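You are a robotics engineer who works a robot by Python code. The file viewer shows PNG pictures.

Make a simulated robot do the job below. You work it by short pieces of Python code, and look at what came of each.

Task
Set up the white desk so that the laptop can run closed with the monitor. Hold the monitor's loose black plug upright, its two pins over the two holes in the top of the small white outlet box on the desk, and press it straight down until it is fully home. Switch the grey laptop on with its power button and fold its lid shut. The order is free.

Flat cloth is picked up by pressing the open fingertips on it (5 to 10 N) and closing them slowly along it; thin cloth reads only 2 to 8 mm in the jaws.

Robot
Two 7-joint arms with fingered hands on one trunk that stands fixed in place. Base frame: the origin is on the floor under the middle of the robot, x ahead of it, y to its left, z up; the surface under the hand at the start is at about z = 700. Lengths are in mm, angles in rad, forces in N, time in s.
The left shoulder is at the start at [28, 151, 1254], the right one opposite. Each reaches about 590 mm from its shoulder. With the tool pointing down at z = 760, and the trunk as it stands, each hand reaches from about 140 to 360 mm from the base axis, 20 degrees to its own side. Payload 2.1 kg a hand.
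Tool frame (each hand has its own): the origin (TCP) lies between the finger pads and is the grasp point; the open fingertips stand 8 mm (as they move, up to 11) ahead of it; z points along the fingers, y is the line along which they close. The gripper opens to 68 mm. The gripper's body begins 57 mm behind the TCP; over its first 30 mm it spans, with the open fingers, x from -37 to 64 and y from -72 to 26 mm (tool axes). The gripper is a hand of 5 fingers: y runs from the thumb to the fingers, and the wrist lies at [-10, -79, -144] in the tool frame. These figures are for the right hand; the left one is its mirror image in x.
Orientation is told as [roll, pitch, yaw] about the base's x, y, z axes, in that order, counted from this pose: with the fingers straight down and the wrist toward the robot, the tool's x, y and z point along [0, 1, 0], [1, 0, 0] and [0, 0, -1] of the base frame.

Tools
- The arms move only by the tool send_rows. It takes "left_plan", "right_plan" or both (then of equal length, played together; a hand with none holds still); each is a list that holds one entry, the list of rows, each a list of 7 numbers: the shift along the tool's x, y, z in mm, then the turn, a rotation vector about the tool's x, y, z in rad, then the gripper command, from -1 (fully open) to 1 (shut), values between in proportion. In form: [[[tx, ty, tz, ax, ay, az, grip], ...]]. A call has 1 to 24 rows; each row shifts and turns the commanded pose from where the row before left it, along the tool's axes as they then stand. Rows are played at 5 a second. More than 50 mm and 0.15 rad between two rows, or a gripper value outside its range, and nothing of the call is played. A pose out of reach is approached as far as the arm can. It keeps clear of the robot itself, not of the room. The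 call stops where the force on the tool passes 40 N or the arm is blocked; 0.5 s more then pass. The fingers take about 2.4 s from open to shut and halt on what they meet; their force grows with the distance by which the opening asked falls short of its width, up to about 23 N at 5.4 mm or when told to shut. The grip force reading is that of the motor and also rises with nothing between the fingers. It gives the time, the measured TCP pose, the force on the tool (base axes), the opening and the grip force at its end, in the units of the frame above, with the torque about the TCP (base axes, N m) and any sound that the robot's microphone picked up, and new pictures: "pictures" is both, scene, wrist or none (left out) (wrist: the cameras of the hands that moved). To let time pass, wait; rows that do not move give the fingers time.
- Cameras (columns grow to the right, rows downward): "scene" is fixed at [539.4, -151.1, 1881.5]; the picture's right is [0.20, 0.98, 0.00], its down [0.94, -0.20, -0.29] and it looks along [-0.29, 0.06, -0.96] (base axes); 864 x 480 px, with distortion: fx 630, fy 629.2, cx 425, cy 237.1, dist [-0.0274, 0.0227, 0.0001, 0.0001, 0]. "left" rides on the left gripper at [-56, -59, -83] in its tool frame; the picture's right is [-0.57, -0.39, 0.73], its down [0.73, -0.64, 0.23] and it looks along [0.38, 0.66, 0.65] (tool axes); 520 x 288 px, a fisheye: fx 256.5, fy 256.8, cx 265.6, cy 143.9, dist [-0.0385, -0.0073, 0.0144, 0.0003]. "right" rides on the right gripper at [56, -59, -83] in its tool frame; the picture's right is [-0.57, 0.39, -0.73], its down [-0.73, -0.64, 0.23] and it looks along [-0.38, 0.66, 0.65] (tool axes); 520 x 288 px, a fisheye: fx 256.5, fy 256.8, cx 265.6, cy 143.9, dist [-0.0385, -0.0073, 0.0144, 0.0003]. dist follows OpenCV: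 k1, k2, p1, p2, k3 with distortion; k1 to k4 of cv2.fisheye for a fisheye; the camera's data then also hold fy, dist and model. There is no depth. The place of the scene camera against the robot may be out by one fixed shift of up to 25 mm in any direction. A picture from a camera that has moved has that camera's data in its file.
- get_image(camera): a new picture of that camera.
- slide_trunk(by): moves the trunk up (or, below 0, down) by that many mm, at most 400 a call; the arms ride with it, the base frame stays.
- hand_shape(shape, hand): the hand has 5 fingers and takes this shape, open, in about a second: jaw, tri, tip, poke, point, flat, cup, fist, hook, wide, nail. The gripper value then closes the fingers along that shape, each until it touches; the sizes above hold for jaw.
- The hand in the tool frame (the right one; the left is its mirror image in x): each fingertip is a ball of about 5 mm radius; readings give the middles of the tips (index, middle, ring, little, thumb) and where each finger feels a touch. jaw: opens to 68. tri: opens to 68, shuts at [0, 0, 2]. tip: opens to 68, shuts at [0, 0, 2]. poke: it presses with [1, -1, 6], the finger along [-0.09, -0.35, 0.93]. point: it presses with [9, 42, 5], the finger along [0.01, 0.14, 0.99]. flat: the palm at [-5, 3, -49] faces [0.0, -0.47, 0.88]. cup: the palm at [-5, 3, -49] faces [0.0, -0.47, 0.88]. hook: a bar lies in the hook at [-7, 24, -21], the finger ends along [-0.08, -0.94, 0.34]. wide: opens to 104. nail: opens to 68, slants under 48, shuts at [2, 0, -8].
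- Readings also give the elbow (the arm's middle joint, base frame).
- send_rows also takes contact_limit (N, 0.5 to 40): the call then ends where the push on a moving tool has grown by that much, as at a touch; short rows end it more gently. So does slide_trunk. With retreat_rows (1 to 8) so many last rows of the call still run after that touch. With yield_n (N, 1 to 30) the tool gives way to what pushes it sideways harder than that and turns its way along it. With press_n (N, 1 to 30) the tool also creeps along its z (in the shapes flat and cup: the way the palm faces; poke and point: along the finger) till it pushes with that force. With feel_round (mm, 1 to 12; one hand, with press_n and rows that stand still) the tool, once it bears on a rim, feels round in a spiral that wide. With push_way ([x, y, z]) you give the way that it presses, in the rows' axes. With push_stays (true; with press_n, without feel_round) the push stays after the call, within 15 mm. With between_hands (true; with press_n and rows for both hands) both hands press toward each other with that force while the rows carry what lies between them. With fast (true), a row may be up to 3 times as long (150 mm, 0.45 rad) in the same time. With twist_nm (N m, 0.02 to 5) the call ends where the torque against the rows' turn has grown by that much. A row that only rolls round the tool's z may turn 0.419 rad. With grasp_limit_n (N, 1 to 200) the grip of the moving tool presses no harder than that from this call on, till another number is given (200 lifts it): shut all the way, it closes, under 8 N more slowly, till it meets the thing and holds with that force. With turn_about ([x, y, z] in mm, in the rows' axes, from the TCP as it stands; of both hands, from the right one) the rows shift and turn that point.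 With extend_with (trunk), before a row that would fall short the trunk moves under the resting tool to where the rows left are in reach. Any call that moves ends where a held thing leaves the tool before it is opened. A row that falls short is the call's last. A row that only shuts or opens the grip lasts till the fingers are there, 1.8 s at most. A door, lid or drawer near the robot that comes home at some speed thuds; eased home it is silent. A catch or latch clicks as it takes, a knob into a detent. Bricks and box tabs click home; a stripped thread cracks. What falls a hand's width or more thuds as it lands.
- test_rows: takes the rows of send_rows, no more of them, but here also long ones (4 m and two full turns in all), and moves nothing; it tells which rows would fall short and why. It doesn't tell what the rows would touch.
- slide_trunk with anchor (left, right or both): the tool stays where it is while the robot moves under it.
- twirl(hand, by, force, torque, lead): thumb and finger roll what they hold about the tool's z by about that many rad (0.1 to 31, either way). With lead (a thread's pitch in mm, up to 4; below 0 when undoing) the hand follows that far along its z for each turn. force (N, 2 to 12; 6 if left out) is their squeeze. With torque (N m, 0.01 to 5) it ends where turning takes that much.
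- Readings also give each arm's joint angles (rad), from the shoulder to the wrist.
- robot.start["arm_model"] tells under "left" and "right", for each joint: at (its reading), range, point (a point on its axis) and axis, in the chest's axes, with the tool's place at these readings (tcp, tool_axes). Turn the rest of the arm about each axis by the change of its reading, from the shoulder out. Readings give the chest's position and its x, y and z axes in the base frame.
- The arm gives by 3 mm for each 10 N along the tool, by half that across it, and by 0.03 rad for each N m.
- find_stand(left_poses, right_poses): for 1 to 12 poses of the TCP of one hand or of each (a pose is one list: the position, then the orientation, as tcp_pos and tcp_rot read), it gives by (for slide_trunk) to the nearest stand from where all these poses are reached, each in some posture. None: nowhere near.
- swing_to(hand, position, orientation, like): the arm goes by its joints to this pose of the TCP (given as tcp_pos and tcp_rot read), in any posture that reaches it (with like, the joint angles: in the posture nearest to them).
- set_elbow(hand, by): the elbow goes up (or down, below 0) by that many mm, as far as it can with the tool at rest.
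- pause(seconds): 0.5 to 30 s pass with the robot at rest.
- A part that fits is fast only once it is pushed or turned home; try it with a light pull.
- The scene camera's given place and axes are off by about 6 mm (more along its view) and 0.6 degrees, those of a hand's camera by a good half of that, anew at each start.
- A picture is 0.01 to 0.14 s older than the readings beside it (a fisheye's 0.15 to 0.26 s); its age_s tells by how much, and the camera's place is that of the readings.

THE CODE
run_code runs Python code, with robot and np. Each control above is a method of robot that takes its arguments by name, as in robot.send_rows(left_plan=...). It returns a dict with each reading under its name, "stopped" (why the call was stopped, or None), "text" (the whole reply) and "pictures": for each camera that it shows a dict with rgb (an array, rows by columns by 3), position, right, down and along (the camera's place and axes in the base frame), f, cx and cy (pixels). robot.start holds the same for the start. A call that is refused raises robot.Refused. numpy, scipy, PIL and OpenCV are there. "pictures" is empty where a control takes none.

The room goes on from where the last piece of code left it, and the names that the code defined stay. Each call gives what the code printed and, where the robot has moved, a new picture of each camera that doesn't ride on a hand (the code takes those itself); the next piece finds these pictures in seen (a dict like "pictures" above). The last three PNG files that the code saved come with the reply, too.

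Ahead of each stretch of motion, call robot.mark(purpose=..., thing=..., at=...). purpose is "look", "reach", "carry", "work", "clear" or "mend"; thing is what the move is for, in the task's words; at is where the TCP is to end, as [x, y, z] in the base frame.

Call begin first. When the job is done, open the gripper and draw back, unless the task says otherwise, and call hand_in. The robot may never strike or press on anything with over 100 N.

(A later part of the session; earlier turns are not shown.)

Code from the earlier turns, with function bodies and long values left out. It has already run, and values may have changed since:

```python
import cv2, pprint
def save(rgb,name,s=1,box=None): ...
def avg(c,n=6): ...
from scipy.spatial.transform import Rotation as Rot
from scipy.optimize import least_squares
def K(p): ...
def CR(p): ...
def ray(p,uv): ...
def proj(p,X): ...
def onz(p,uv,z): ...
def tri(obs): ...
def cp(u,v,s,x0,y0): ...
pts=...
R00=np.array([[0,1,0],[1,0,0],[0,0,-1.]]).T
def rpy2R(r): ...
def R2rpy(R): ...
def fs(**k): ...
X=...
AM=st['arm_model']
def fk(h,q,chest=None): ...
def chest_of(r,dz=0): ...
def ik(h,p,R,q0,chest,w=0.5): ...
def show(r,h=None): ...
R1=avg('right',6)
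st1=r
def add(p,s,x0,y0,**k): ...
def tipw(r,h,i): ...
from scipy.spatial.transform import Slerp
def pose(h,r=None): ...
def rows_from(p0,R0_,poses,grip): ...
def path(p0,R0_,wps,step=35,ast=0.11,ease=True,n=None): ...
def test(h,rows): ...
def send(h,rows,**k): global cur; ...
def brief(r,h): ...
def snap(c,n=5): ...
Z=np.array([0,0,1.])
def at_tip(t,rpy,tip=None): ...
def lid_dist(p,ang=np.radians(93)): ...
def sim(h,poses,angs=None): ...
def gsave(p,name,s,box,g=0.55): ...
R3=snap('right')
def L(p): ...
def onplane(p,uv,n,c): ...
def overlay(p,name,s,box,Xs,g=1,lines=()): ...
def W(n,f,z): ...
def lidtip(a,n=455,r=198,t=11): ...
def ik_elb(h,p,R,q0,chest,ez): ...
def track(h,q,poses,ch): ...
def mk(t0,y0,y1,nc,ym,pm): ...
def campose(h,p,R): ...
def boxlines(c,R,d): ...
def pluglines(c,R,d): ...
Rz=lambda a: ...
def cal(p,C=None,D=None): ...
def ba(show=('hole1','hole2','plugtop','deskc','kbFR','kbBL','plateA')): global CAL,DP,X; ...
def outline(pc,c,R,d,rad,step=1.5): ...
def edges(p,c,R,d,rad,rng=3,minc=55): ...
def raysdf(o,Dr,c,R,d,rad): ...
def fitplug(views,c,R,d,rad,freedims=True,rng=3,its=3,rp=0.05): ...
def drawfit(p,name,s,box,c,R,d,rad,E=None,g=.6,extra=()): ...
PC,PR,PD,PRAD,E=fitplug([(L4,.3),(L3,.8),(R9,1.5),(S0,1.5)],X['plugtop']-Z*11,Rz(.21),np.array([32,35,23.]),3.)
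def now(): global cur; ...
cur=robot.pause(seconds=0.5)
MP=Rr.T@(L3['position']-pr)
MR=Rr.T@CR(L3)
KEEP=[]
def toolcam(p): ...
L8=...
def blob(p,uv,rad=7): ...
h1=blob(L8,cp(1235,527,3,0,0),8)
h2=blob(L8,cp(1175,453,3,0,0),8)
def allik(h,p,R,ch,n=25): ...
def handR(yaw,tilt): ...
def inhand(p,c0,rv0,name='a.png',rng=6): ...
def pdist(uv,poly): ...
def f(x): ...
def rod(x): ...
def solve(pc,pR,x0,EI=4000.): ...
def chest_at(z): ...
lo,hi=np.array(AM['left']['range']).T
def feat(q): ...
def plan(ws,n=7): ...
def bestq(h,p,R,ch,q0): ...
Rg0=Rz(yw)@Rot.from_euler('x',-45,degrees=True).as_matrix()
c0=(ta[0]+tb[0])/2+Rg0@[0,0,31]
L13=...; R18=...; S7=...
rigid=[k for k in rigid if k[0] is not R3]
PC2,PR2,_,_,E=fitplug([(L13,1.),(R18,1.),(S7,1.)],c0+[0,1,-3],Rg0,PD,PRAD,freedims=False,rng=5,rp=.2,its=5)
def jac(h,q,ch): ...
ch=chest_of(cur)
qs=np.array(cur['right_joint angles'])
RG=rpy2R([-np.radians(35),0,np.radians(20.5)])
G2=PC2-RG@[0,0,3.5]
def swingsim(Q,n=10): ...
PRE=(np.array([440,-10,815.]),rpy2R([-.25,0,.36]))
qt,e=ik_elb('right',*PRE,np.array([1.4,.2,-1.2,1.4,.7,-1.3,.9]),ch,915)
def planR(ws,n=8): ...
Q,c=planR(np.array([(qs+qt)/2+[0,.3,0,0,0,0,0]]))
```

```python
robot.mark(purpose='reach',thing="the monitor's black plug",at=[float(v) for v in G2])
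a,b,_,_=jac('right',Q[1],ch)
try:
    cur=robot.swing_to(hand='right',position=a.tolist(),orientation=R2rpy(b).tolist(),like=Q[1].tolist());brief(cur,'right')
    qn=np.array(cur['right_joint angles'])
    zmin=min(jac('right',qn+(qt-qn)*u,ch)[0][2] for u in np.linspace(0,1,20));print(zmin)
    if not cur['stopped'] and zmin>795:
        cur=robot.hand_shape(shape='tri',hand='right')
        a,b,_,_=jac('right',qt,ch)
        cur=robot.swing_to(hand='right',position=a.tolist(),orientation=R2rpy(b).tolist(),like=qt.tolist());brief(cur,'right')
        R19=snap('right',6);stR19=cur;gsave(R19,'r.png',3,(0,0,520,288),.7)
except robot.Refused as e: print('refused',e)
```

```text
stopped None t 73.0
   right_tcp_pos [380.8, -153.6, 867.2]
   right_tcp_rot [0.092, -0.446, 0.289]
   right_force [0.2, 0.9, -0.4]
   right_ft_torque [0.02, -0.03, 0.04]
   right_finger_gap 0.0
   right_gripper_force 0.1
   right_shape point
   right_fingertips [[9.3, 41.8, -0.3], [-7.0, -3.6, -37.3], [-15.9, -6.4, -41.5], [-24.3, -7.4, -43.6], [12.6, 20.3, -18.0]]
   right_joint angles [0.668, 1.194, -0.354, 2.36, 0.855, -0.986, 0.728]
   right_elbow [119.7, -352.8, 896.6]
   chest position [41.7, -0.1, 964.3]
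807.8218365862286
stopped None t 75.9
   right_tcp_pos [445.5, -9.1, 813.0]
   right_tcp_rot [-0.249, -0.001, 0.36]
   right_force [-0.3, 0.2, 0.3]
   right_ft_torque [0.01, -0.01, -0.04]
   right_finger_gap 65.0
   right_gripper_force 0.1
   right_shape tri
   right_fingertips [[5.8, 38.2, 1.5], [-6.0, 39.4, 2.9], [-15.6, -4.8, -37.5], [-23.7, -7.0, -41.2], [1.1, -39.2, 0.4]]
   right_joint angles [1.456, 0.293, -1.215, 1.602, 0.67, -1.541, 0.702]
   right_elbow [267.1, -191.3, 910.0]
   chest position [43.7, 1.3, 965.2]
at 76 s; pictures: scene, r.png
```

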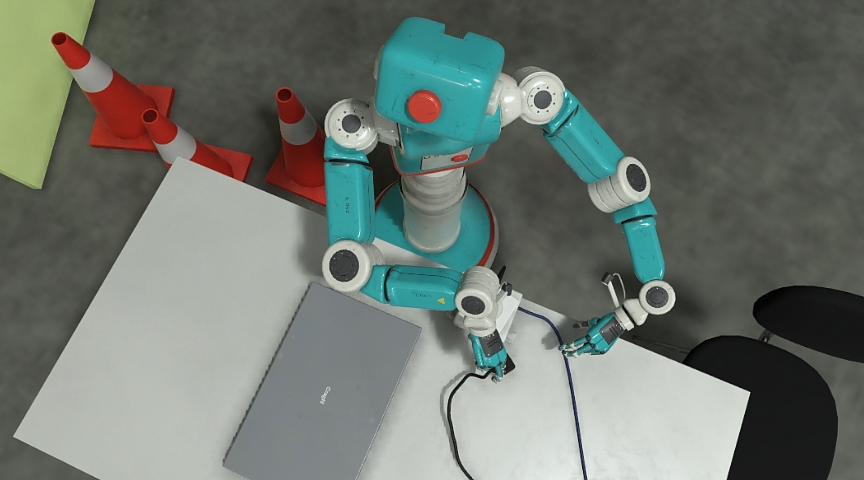

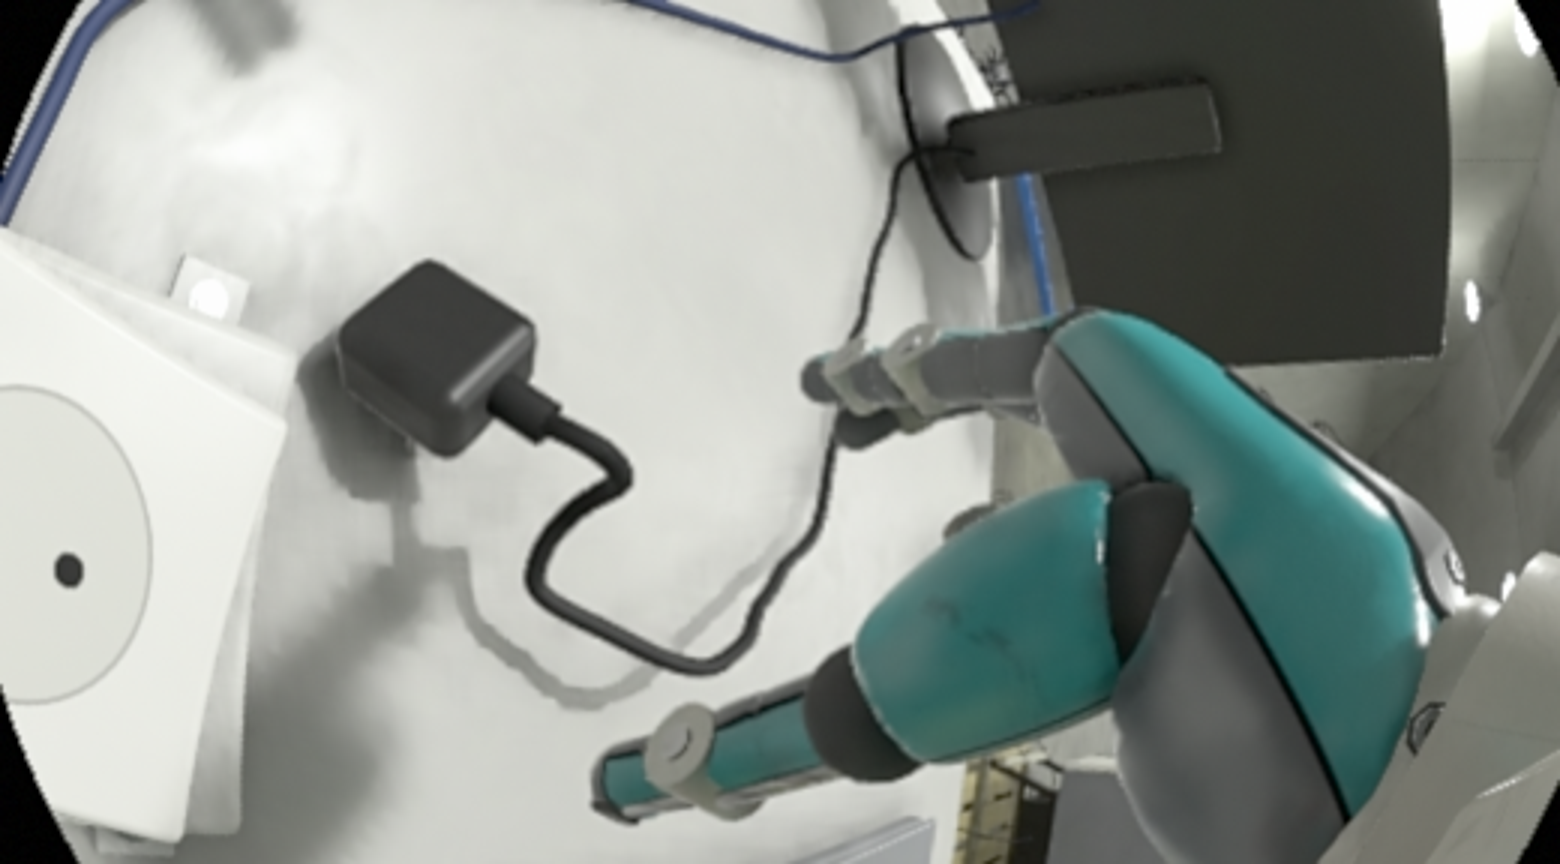

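```python
p0,Rc=pose('right')
ps=path(p0,Rc,[(G2+[1,-2,52],RG),(G2+[0,1,22],RG)],step=16,ast=.08)
rows=rows_from(p0,Rc,ps,np.linspace(-.85,-.5,len(ps)))+[[0,0,0,0,0,0,-.5]]*2
later=[(G2,RG),(G2+[-10,0,60],rpy2R([-.2,0,.5])),(np.array([410,25,800.]),rpy2R([.1,0,1.4])),(np.array([353,28,790.]),rpy2R([.15,0,2.45])),(np.array([353,28,755.]),rpy2R([.15,0,2.45]))]
t=robot.test_rows(right_plan=[rows_from(p0,Rc,ps+later,-.5)])['text'];print(len(ps),t)
if t.startswith('every'):
    r=send('right',rows);brief(r,'right')
    R20=snap('right',6);stR20=r;L14=snap('left',4)
    pr,Rr=pose('right',st1);MPR=Rr.T@(R1['position']-pr);MRR=Rr.T@CR(R1)
    def toolcam(p):
        mp,mr=(MP,MR) if p['cam']=='left' else (MPR,MRR)
        q=dict(p);q['position']=mp.copy();q['right'],q['down'],q['along']=mr.T;KEEP.append(q);return q
    p0,Rc=pose('right')
    drawfit(toolcam(R20),'a.png',5,(130,90,330,288),Rc.T@(PC2-p0),Rc.T@PR2,PD,PRAD,g=.6,extra=[cur['right_fingertips'][i] for i in (0,1,4)])
    gsave(L14,'l.png',2,(0,0,520,288),.8)
```

```text
9 every row is in reach
right fingertips at the last pose, as now bent (base frame): [[319.0, 46.0, 755.0], [326.0, 55.0, 752.0], [370.0, 40.0, 790.0], [376.0, 46.0, 793.0], [382.0, 1.0, 755.0]]
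stopped None t 78.8
   right_tcp_pos [456.8, 29.7, 749.6]
   right_tcp_rot [-0.608, 0.001, 0.356]
   right_force [-0.3, 1.0, -0.2]
   right_mean force [0.17, 0.14, -0.03]
   right_ft_torque [0.01, 0.01, -0.02]
   right_finger_gap 51.6
   right_gripper_force 0.1
   right_shape tri
   right_fingertips [[4.5, 29.9, 3.1], [-6.4, 30.9, 3.5], [-15.6, -4.8, -37.5], [-23.7, -5.3, -40.7], [0.3, -31.5, 2.3]]
   right_joint angles [1.408, -0.058, -1.497, 1.182, 0.372, -1.51, 0.717]
   right_elbow [261.7, -110.8, 893.1]
   right joints allow a turn about the tool's z of [0.698, -1.222]
   chest position [42.8, 0.4, 964.7]
at 79 s; pictures: scene, a.png, l.png
```

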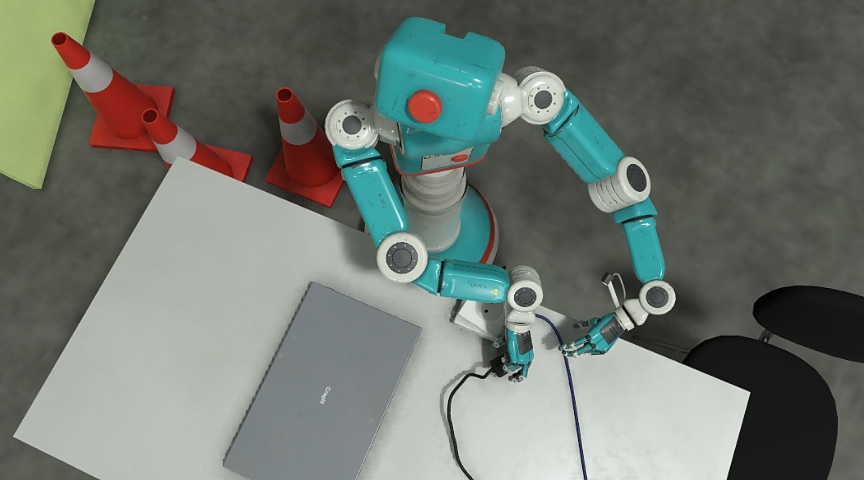

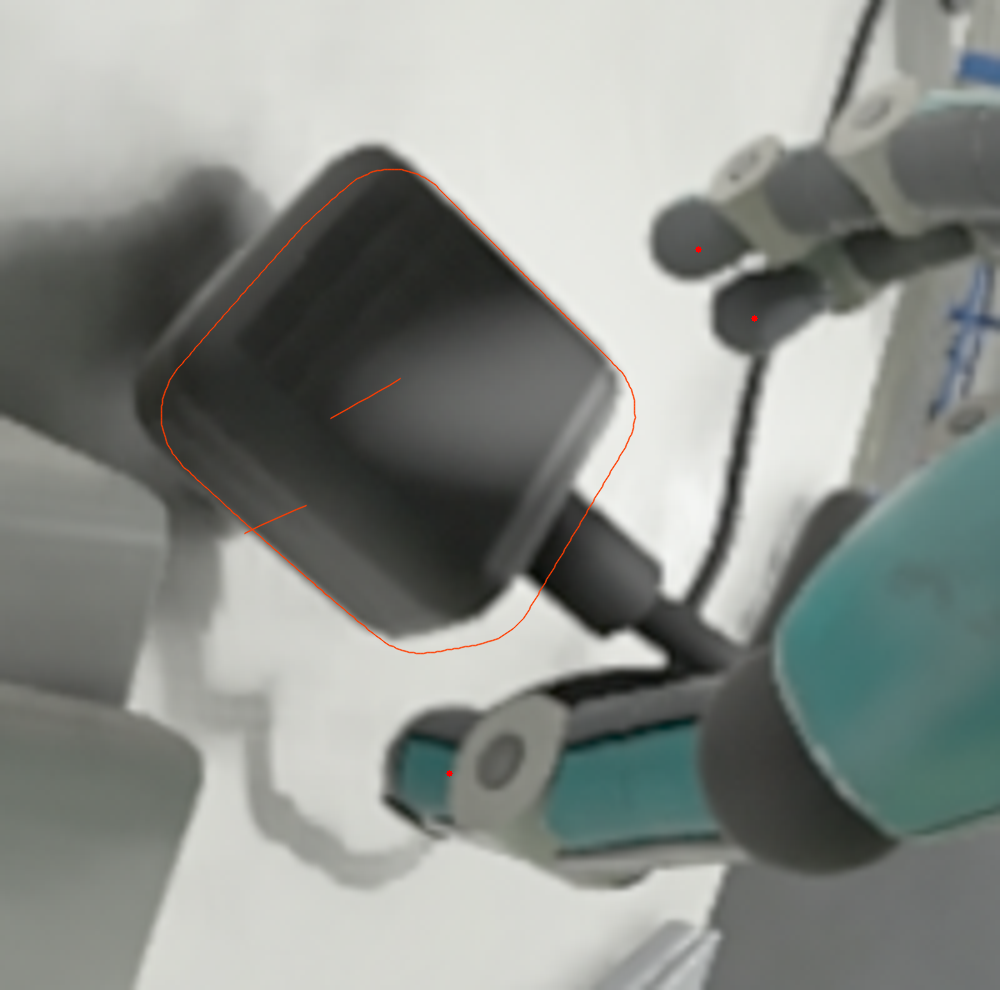

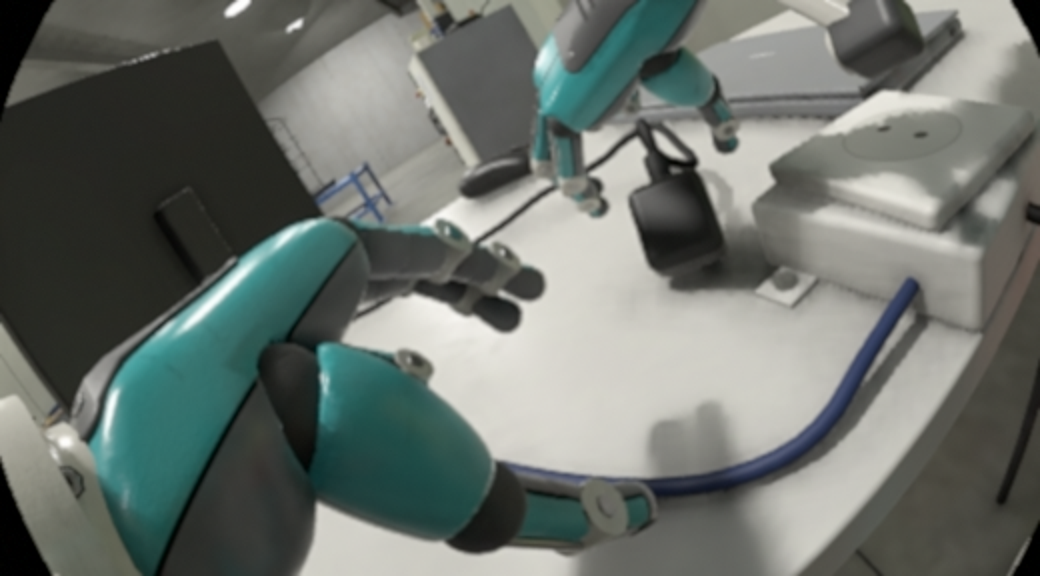

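```python
o,dd=ray(cal(L14),cp(870,79,2,0,0));cpos=p0+Rc@[60,-65,-85];print('camera low point',o+dd*((cpos-o)@dd),cpos)
def inhandR(p,c0,rv0,name='a.png',rng=6,box=(150,110,330,280)):
    T=toolcam(p)
    ct,Rt,_,_,E=fitplug([(T,.05)],np.array(c0,float),cv2.Rodrigues(np.radians(np.array(rv0,float)))[0]@R00,PD,PRAD,freedims=False,rng=rng,rp=.05,its=5)
    rv=np.degrees(cv2.Rodrigues(Rt@R00.T)[0].ravel());print('in hand: centre',ct,'turn deg',rv)
    drawfit(T,name,6,box,ct,Rt,PD,PRAD,E[0],g=.5,extra=[cur['right_fingertips'][i] for i in (0,1,4)]+[ct+Rt@[0,-35,0]])
    return ct,Rt,rv
print(Rc.T@(PC2-p0))
ct,Rt,rv=inhandR(R20,Rc.T@(PC2-p0)+[2,0,1.5],[0,-8.5,0],box=(130,90,330,260))
d=ct-[-.4,-.3,3.8];print(d,Rc@d)
if np.linalg.norm(Rc@d+Z*22)<7:
    rows=[[*map(float,d*w),0,0,0,-.5] for w in (.2,.3,.3,.2)]+[[0,0,0,0,0,0,-.5]]*2
    r=send('right',rows,contact_limit=4);brief(r,'right')
    R21=snap('right',6);L15=snap('left',4)
    ct,Rt,rv=inhandR(R21,[-.4,-.3,3.8],rv,'b.png');gsave(L15,'l.png',2,(0,0,520,288),.8)
```

```text
camera low point [363.355  99.542 781.958] [361.822  98.728 785.159]
[13.277  0.99  21.356]
c [16.361  0.643 21.371] rpy deg [169.524   1.343  91.18 ] d [35.499 39.35  23.215] rad 6.77 n [119] cost 11.4 shifts [-0.  0. -0.]
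in hand: centre [16.361  0.643 21.371] turn deg [ -1.231 -10.489   1.299]
[16.761  0.943 17.571] [ -0.435   3.808 -23.997]
stopped None t 80.3
   right_tcp_pos [455.5, 32.4, 724.6]
   right_tcp_rot [-0.608, 0.001, 0.356]
   right_force [0.4, 0.2, -0.8]
   right_mean force [-0.29, -0.05, 0.24]
   right_ft_torque [0.01, -0.01, 0.01]
   right_finger_gap 51.6
   right_gripper_force 0.1
   right_shape tri
   right_fingertips [[4.5, 29.9, 3.1], [-6.4, 30.9, 3.5], [-15.6, -4.8, -37.5], [-23.7, -5.3, -40.7], [0.3, -31.5, 2.3]]
   right_joint angles [1.349, -0.101, -1.529, 1.079, 0.326, -1.433, 0.742]
   right_elbow [255.1, -104.1, 882.0]
   right joints allow a turn about the tool's z of [0.524, -1.047]
   chest position [42.8, 0.5, 964.7]
c [ 0.026 -0.589  2.826] rpy deg [160.51    5.063  97.712] d [35.499 39.35  23.215] rad 6.77 n [77] cost 32.0 shifts [-0.  0.  0.]
in hand: centre [ 0.026 -0.589  2.826] turn deg [ -3.696 -19.788   8.494]
at 80 s; pictures: scene, a.png, b.png, l.png
```

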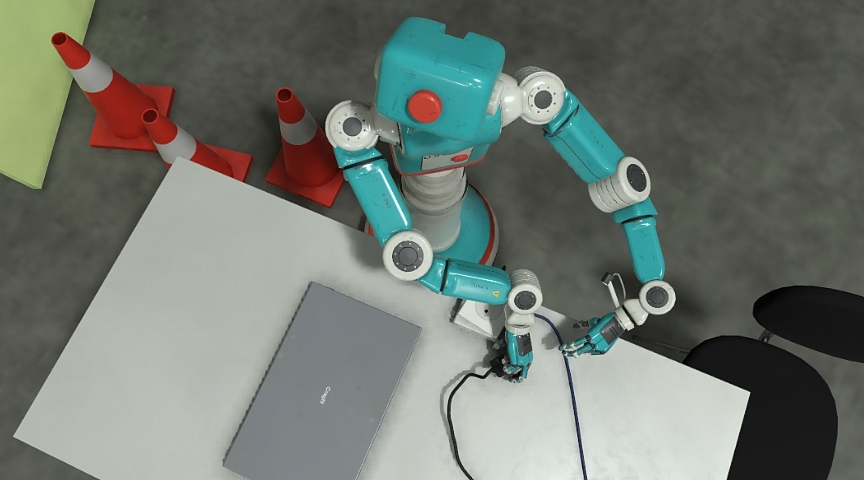

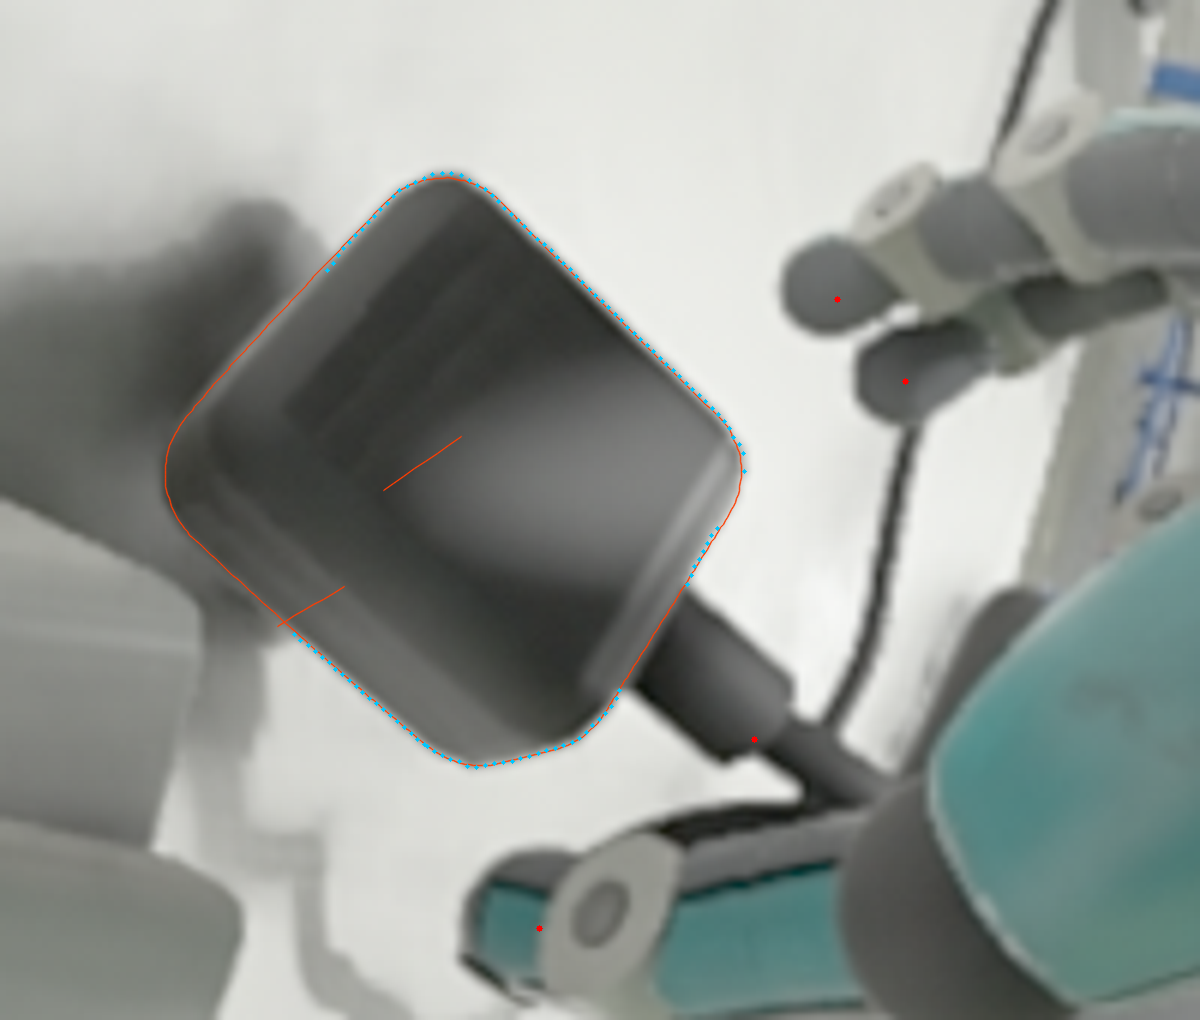

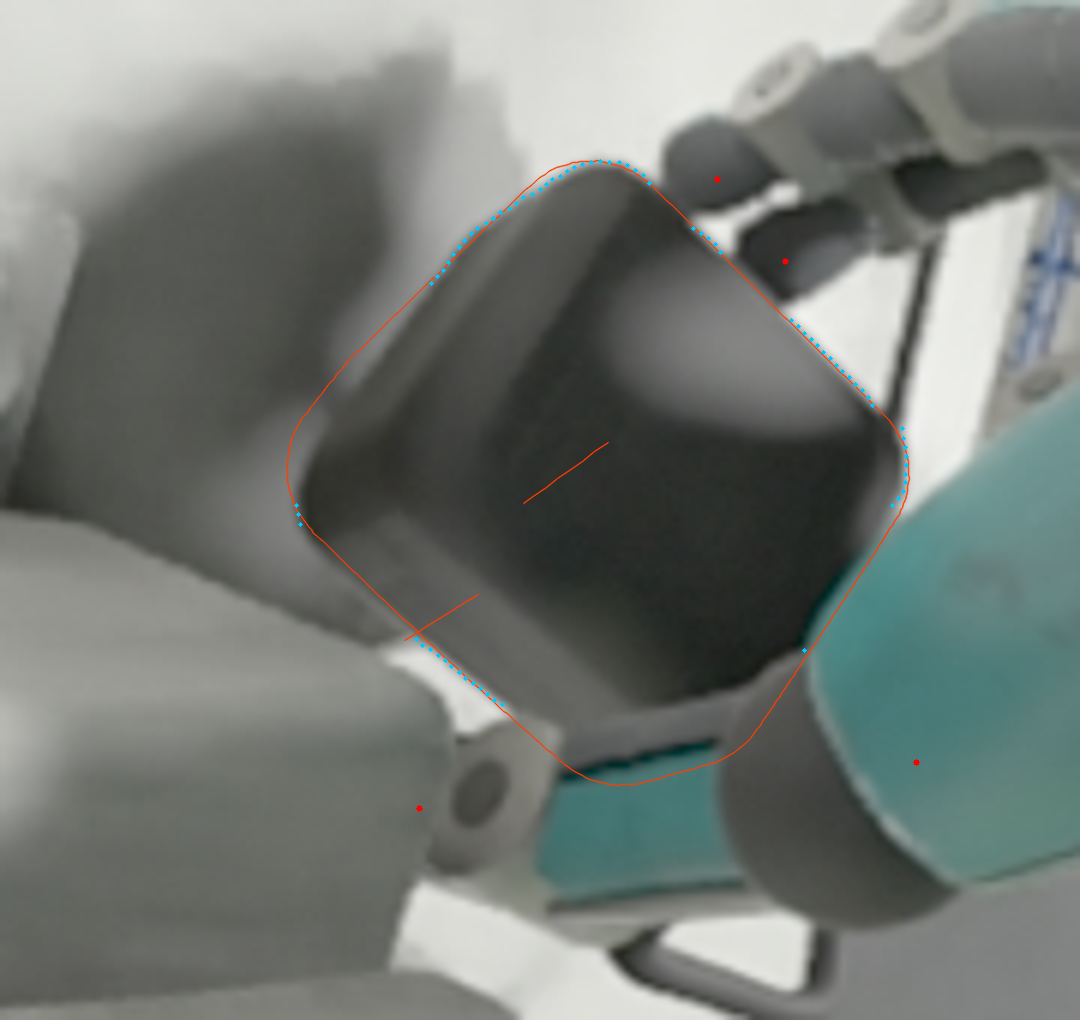

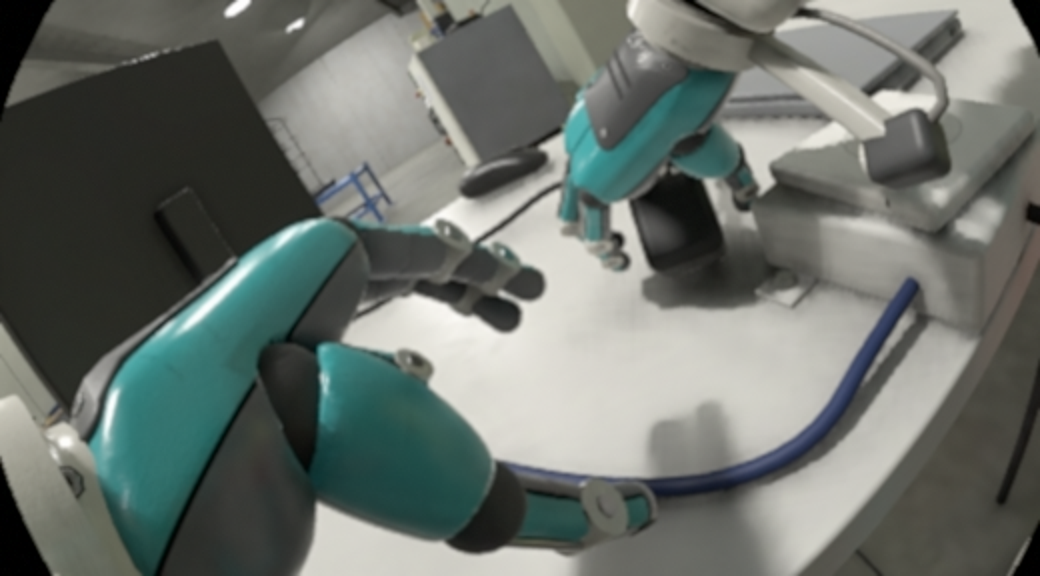

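```python
r=send('right',[[0,0,0,0,0,0,g] for g in (-.35,-.2,-.1,0,.1,1,1)]);print(r['stopped'],r['right_fingertips'],r.get('right_touch'),r['right_gripper_force'],r['right_force'])
if r['right_gripper_force']>15 and r.get('right_touch') and r['right_touch'][4]:
    OUT=(X['hole1']+X['hole2'])/2
    robot.mark(purpose='carry',thing="the monitor's black plug",at=[float(OUT[0]),float(OUT[1]),780.])
    p0,Rc=pose('right')
    ps=path(p0,Rc,[(p0+[2,0,34],Rc),(np.array([440,28,795.]),rpy2R([-.15,0,.75])),(np.array([400,28,803.]),rpy2R([.1,0,1.75]))],step=18,ast=.115)
    rows=rows_from(p0,Rc,ps,1)+[[0,0,0,0,0,0,1]]*2;print(len(rows))
    t=robot.test_rows(right_plan=[rows])['text'];print(t)
    if t.startswith('every'):
        r=send('right',rows);brief(r,'right')
        R22=snap('right',6);L16=snap('left',4)
        ct,Rt,rv=inhandR(R22,[-.4,0,3],[0,-6,0],'b.png');gsave(L16,'l.png',4,(200,0,520,160),.8);gsave(R22,'r.png',2,(0,0,520,288),.8)
```

```text
None [[5.8, 21.4, 3.0], [-5.7, 20.9, 3.0], [-16.3, -4.6, -41.2], [-23.2, -5.0, -45.0], [0.4, -19.0, 1.6]] [[5.8, 19.2, 3.3], [-6.4, 18.6, 2.0], None, None, [-0.3, -17.0, 1.7]] 22.5 [0.0, 0.5, -0.1]
23
every row is in reach
right fingertips at the last pose, as now bent (base frame): [[391.0, 49.0, 802.0], [403.0, 51.0, 802.0], [422.0, 28.0, 843.0], [430.0, 30.0, 847.0], [405.0, 11.0, 802.0]]
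stopped None t 88.3
   right_tcp_pos [400.9, 28.9, 803.8]
   right_tcp_rot [0.1, 0.003, 1.749]
   right_force [-0.6, 0.3, -0.7]
   right_mean force [-0.34, -0.43, -0.83]
   right_ft_torque [-0.03, -0.04, -0.02]
   right_finger_gap 24.5
   right_gripper_force 22.8
   right_shape tri
   right_fingertips [[5.8, 21.4, 3.0], [-5.7, 20.9, 3.0], [-16.0, -3.5, -42.9], [-24.4, -4.5, -46.3], [0.4, -19.0, 1.6]]
   right_touch [[6.3, 18.6, 3.7], [-5.2, 18.4, 2.5], None, None, [-0.1, -17.0, 1.9]]
   right_joint angles [1.45, 0.154, -1.035, 1.033, 1.644, -1.518, -0.92]
   right_elbow [268.7, -163.6, 910.8]
   right joints allow a turn about the tool's z of [2.967, -0.349]
   chest position [43.2, 0.4, 963.5]
c [-1.727  0.642  3.914] rpy deg [173.006   8.994  87.689] d [35.499 39.35  23.215] rad 6.77 n [120] cost 49.1 shifts [-0. -0.  0.]
in hand: centre [-1.727  0.642  3.914] turn deg [-9.122 -6.798 -1.754]
at 88 s; pictures: scene, b.png, l.png, r.png
```

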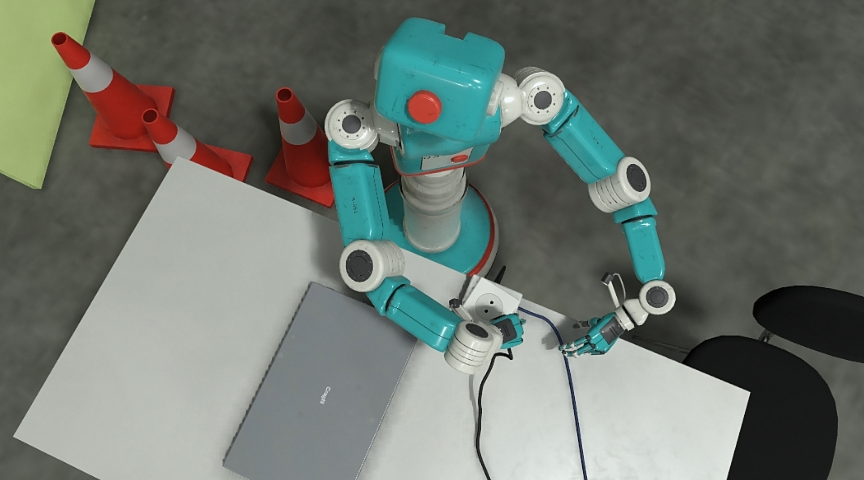

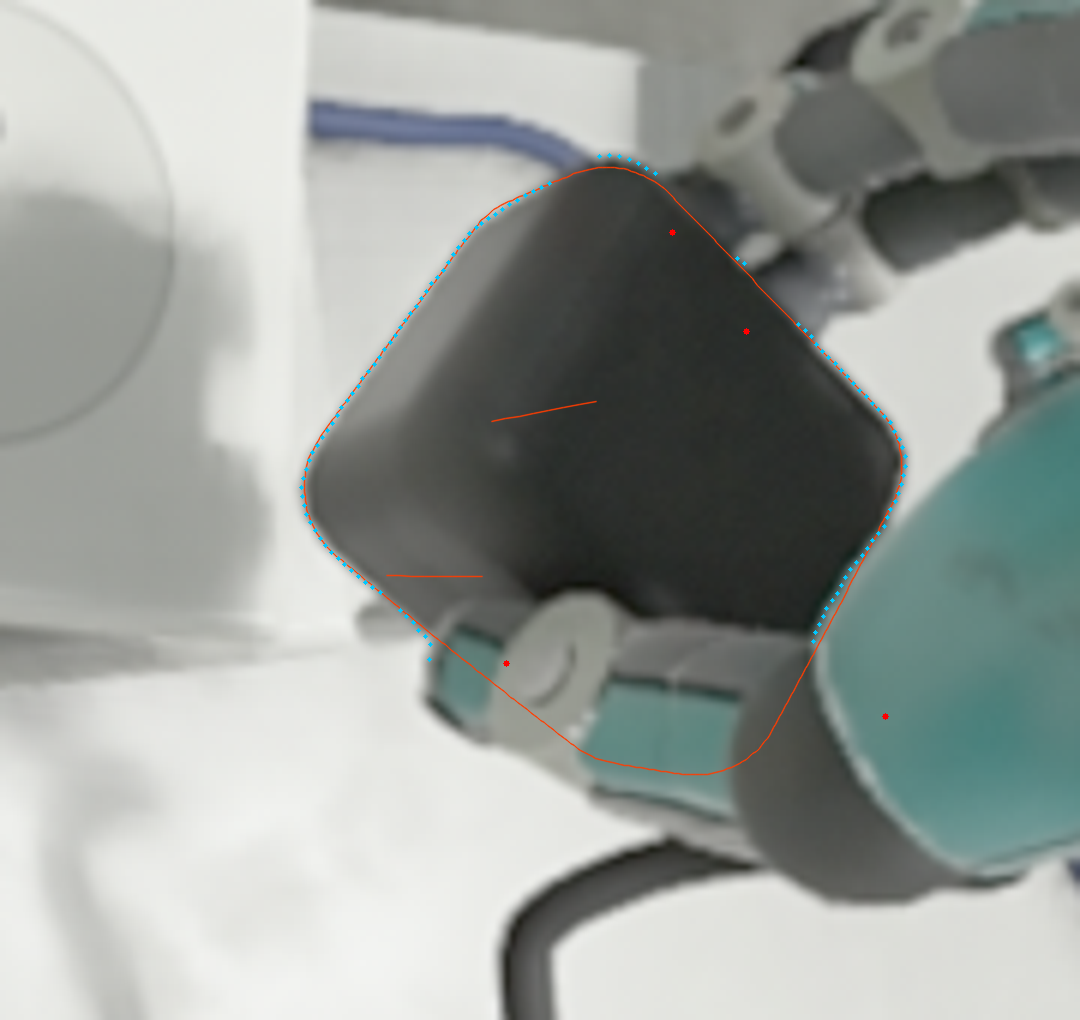

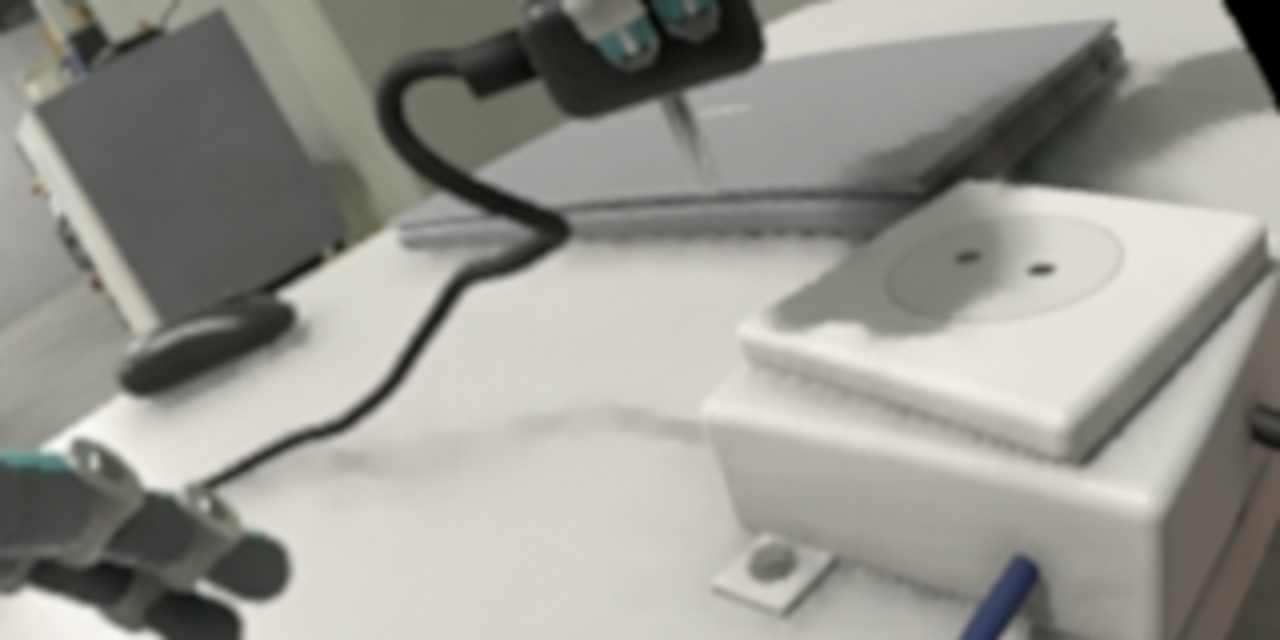

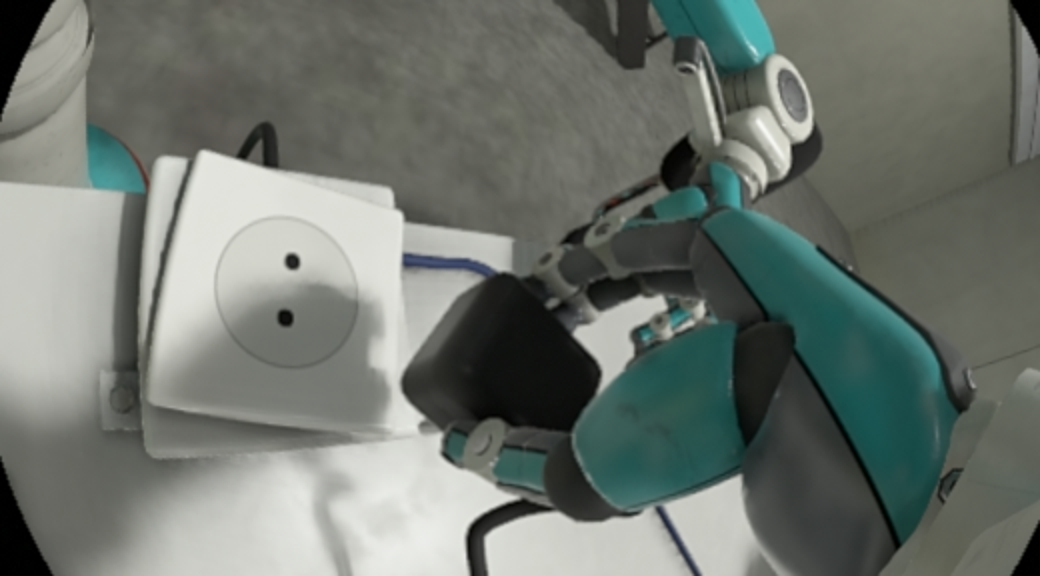

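```python
_edges=edges
def edges(p,c,R,d,rad,rng=3,minc=55):
    E=_edges(p,c,R,d,rad,rng,minc)
    for x0,y0,x1,y1 in p.get('mask',[]):
        E=E[~((E[:,0]>x0)&(E[:,0]<x1)&(E[:,1]>y0)&(E[:,1]<y1))]
    return E
MASKR=[(211,203,330,288),(280,196,330,288),(258,100,282,162),(241,120,248,142)]
R22['mask']=MASKR
ct,Rt,rv=inhandR(R22,[-.4,0,3],[0,-5,0],'b.png')
p0,Rc=pose('right');stR22=cur
hh=[blob(R22,cp(292,261,2,0,0),8),blob(R22,cp(286,318,2,0,0),8)]
Tc=cal(toolcam(R22));HW=[]
for h in hh:
    o,dd=ray(Tc,h);o=p0+Rc@o;dd=Rc@dd;HW.append(o+dd*(741-o[2])/dd[2])
HW=np.array(HW);print(HW,np.linalg.norm(HW[0]-HW[1]),np.degrees(np.arctan2(*(HW[0]-HW[1])[[1,0]])))
drawfit(L16,'l.png',6,(290,0,490,100),p0+Rc@ct,Rc@Rt,PD,PRAD)
```

```text
c [-0.603 -0.935  1.269] rpy deg [171.94   -1.25   91.357] d [35.499 39.35  23.215] rad 6.77 n [89] cost 8.0 shifts [-0.  0.  0.]
in hand: centre [-0.603 -0.935  1.269] turn deg [ 1.343 -8.044  1.267]
[[344.936  32.467 741.   ]
 [358.244  19.134 741.   ]] 18.837516615377776 134.94773576718356
at 88 s; pictures: b.png, l.png
```

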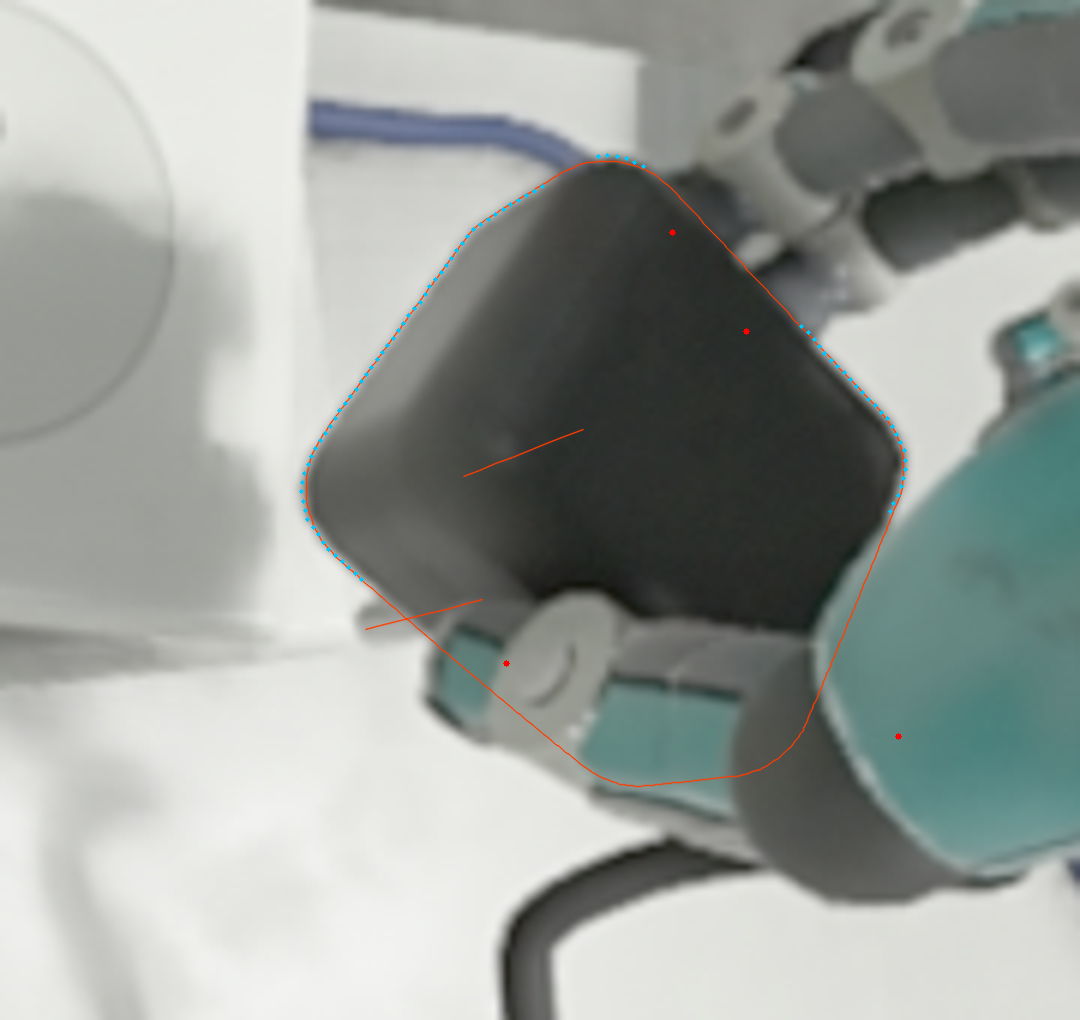

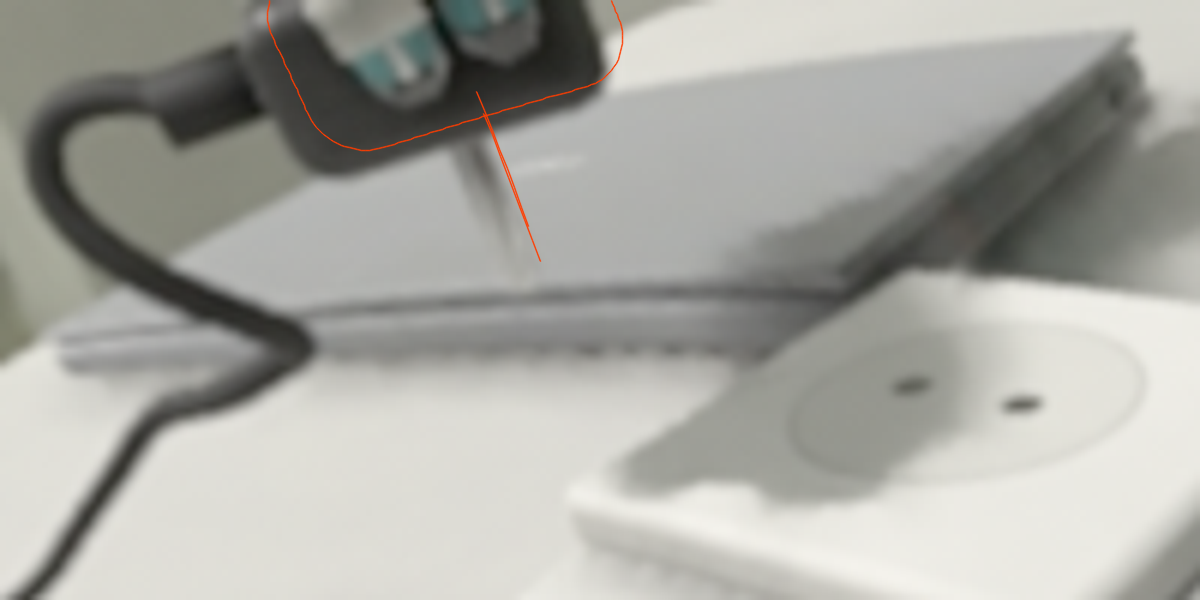

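```python
HM=HW.mean(0);RT=Rz(np.radians(135))
Rh=RT@Rt.T;tg=HM+Z*9-Rh@(ct+Rt@[0,0,-31]);print(tg,R2rpy(Rh))
robot.mark(purpose='carry',thing="the monitor's black plug",at=[float(v) for v in tg])
Rm=Slerp([0,1],Rot.from_matrix([Rc,Rh]))(.85).as_matrix()
ps=path(p0,Rc,[(tg+[6,0,12],Rm),(tg,Rh)],step=10,ast=.09)
rows=rows_from(p0,Rc,ps,1)
t=robot.test_rows(right_plan=[rows_from(p0,Rc,ps+[(tg-Z*34,Rh)],1)])['text'];print(len(rows),t)
if t.startswith('every'):
    r=send('right',rows+[[0,0,0,0,0,0,1]]*2);brief(r,'right')
    R23=snap('right',8);R23['mask']=MASKR;L17=snap('left',8);stR23=r
    ct,Rt,rv=inhandR(R23,ct,rv,'b.png');gsave(L17,'l.png',8,(350,0,510,110),.8);gsave(R23,'r.png',2,(0,0,520,288),.8)
```

```text
[350.648  26.122 782.364] [ 0.14  -0.025  2.377]
10 every row is in reach
right fingertips at the last pose, as now bent (base frame): [[331.0, 37.0, 747.0], [340.0, 45.0, 746.0], [369.0, 40.0, 789.0], [376.0, 45.0, 791.0], [365.0, 13.0, 746.0]]
stopped None t 90.8
   right_tcp_pos [353.7, 26.6, 781.8]
   right_tcp_rot [0.137, -0.024, 2.38]
   right_force [-0.1, -0.5, -0.4]
   right_mean force [-0.03, -0.18, -0.75]
   right_ft_torque [-0.02, 0.0, -0.01]
   right_finger_gap 24.5
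   right_gripper_force 23.3
   right_shape tri
   right_fingertips [[5.8, 21.4, 3.0], [-5.7, 20.9, 3.0], [-16.0, -3.5, -42.9], [-24.4, -4.5, -46.3], [-1.1, -19.0, 2.3]]
   right_touch [[6.0, 20.1, 3.0], [-6.6, 19.1, 2.0], None, None, [-0.9, -17.4, 2.4]]
   right_joint angles [1.466, 0.052, -1.194, 0.927, 1.819, -1.772, -1.429]
   right_elbow [271.1, -139.6, 912.3]
   right joints allow a turn about the tool's z of [4.014, -0.349]
   chest position [42.0, 0.4, 965.2]
c [-0.613 -0.244  1.843] rpy deg [167.401  -0.664  93.291] d [35.499 39.35  23.215] rad 6.77 n [31] cost 0.7 shifts [-0.  0.  0.]
in hand: centre [-0.613 -0.244  1.843] turn deg [  1.023 -12.577   3.204]
at 91 s; pictures: scene, b.png, l.png, r.png
```

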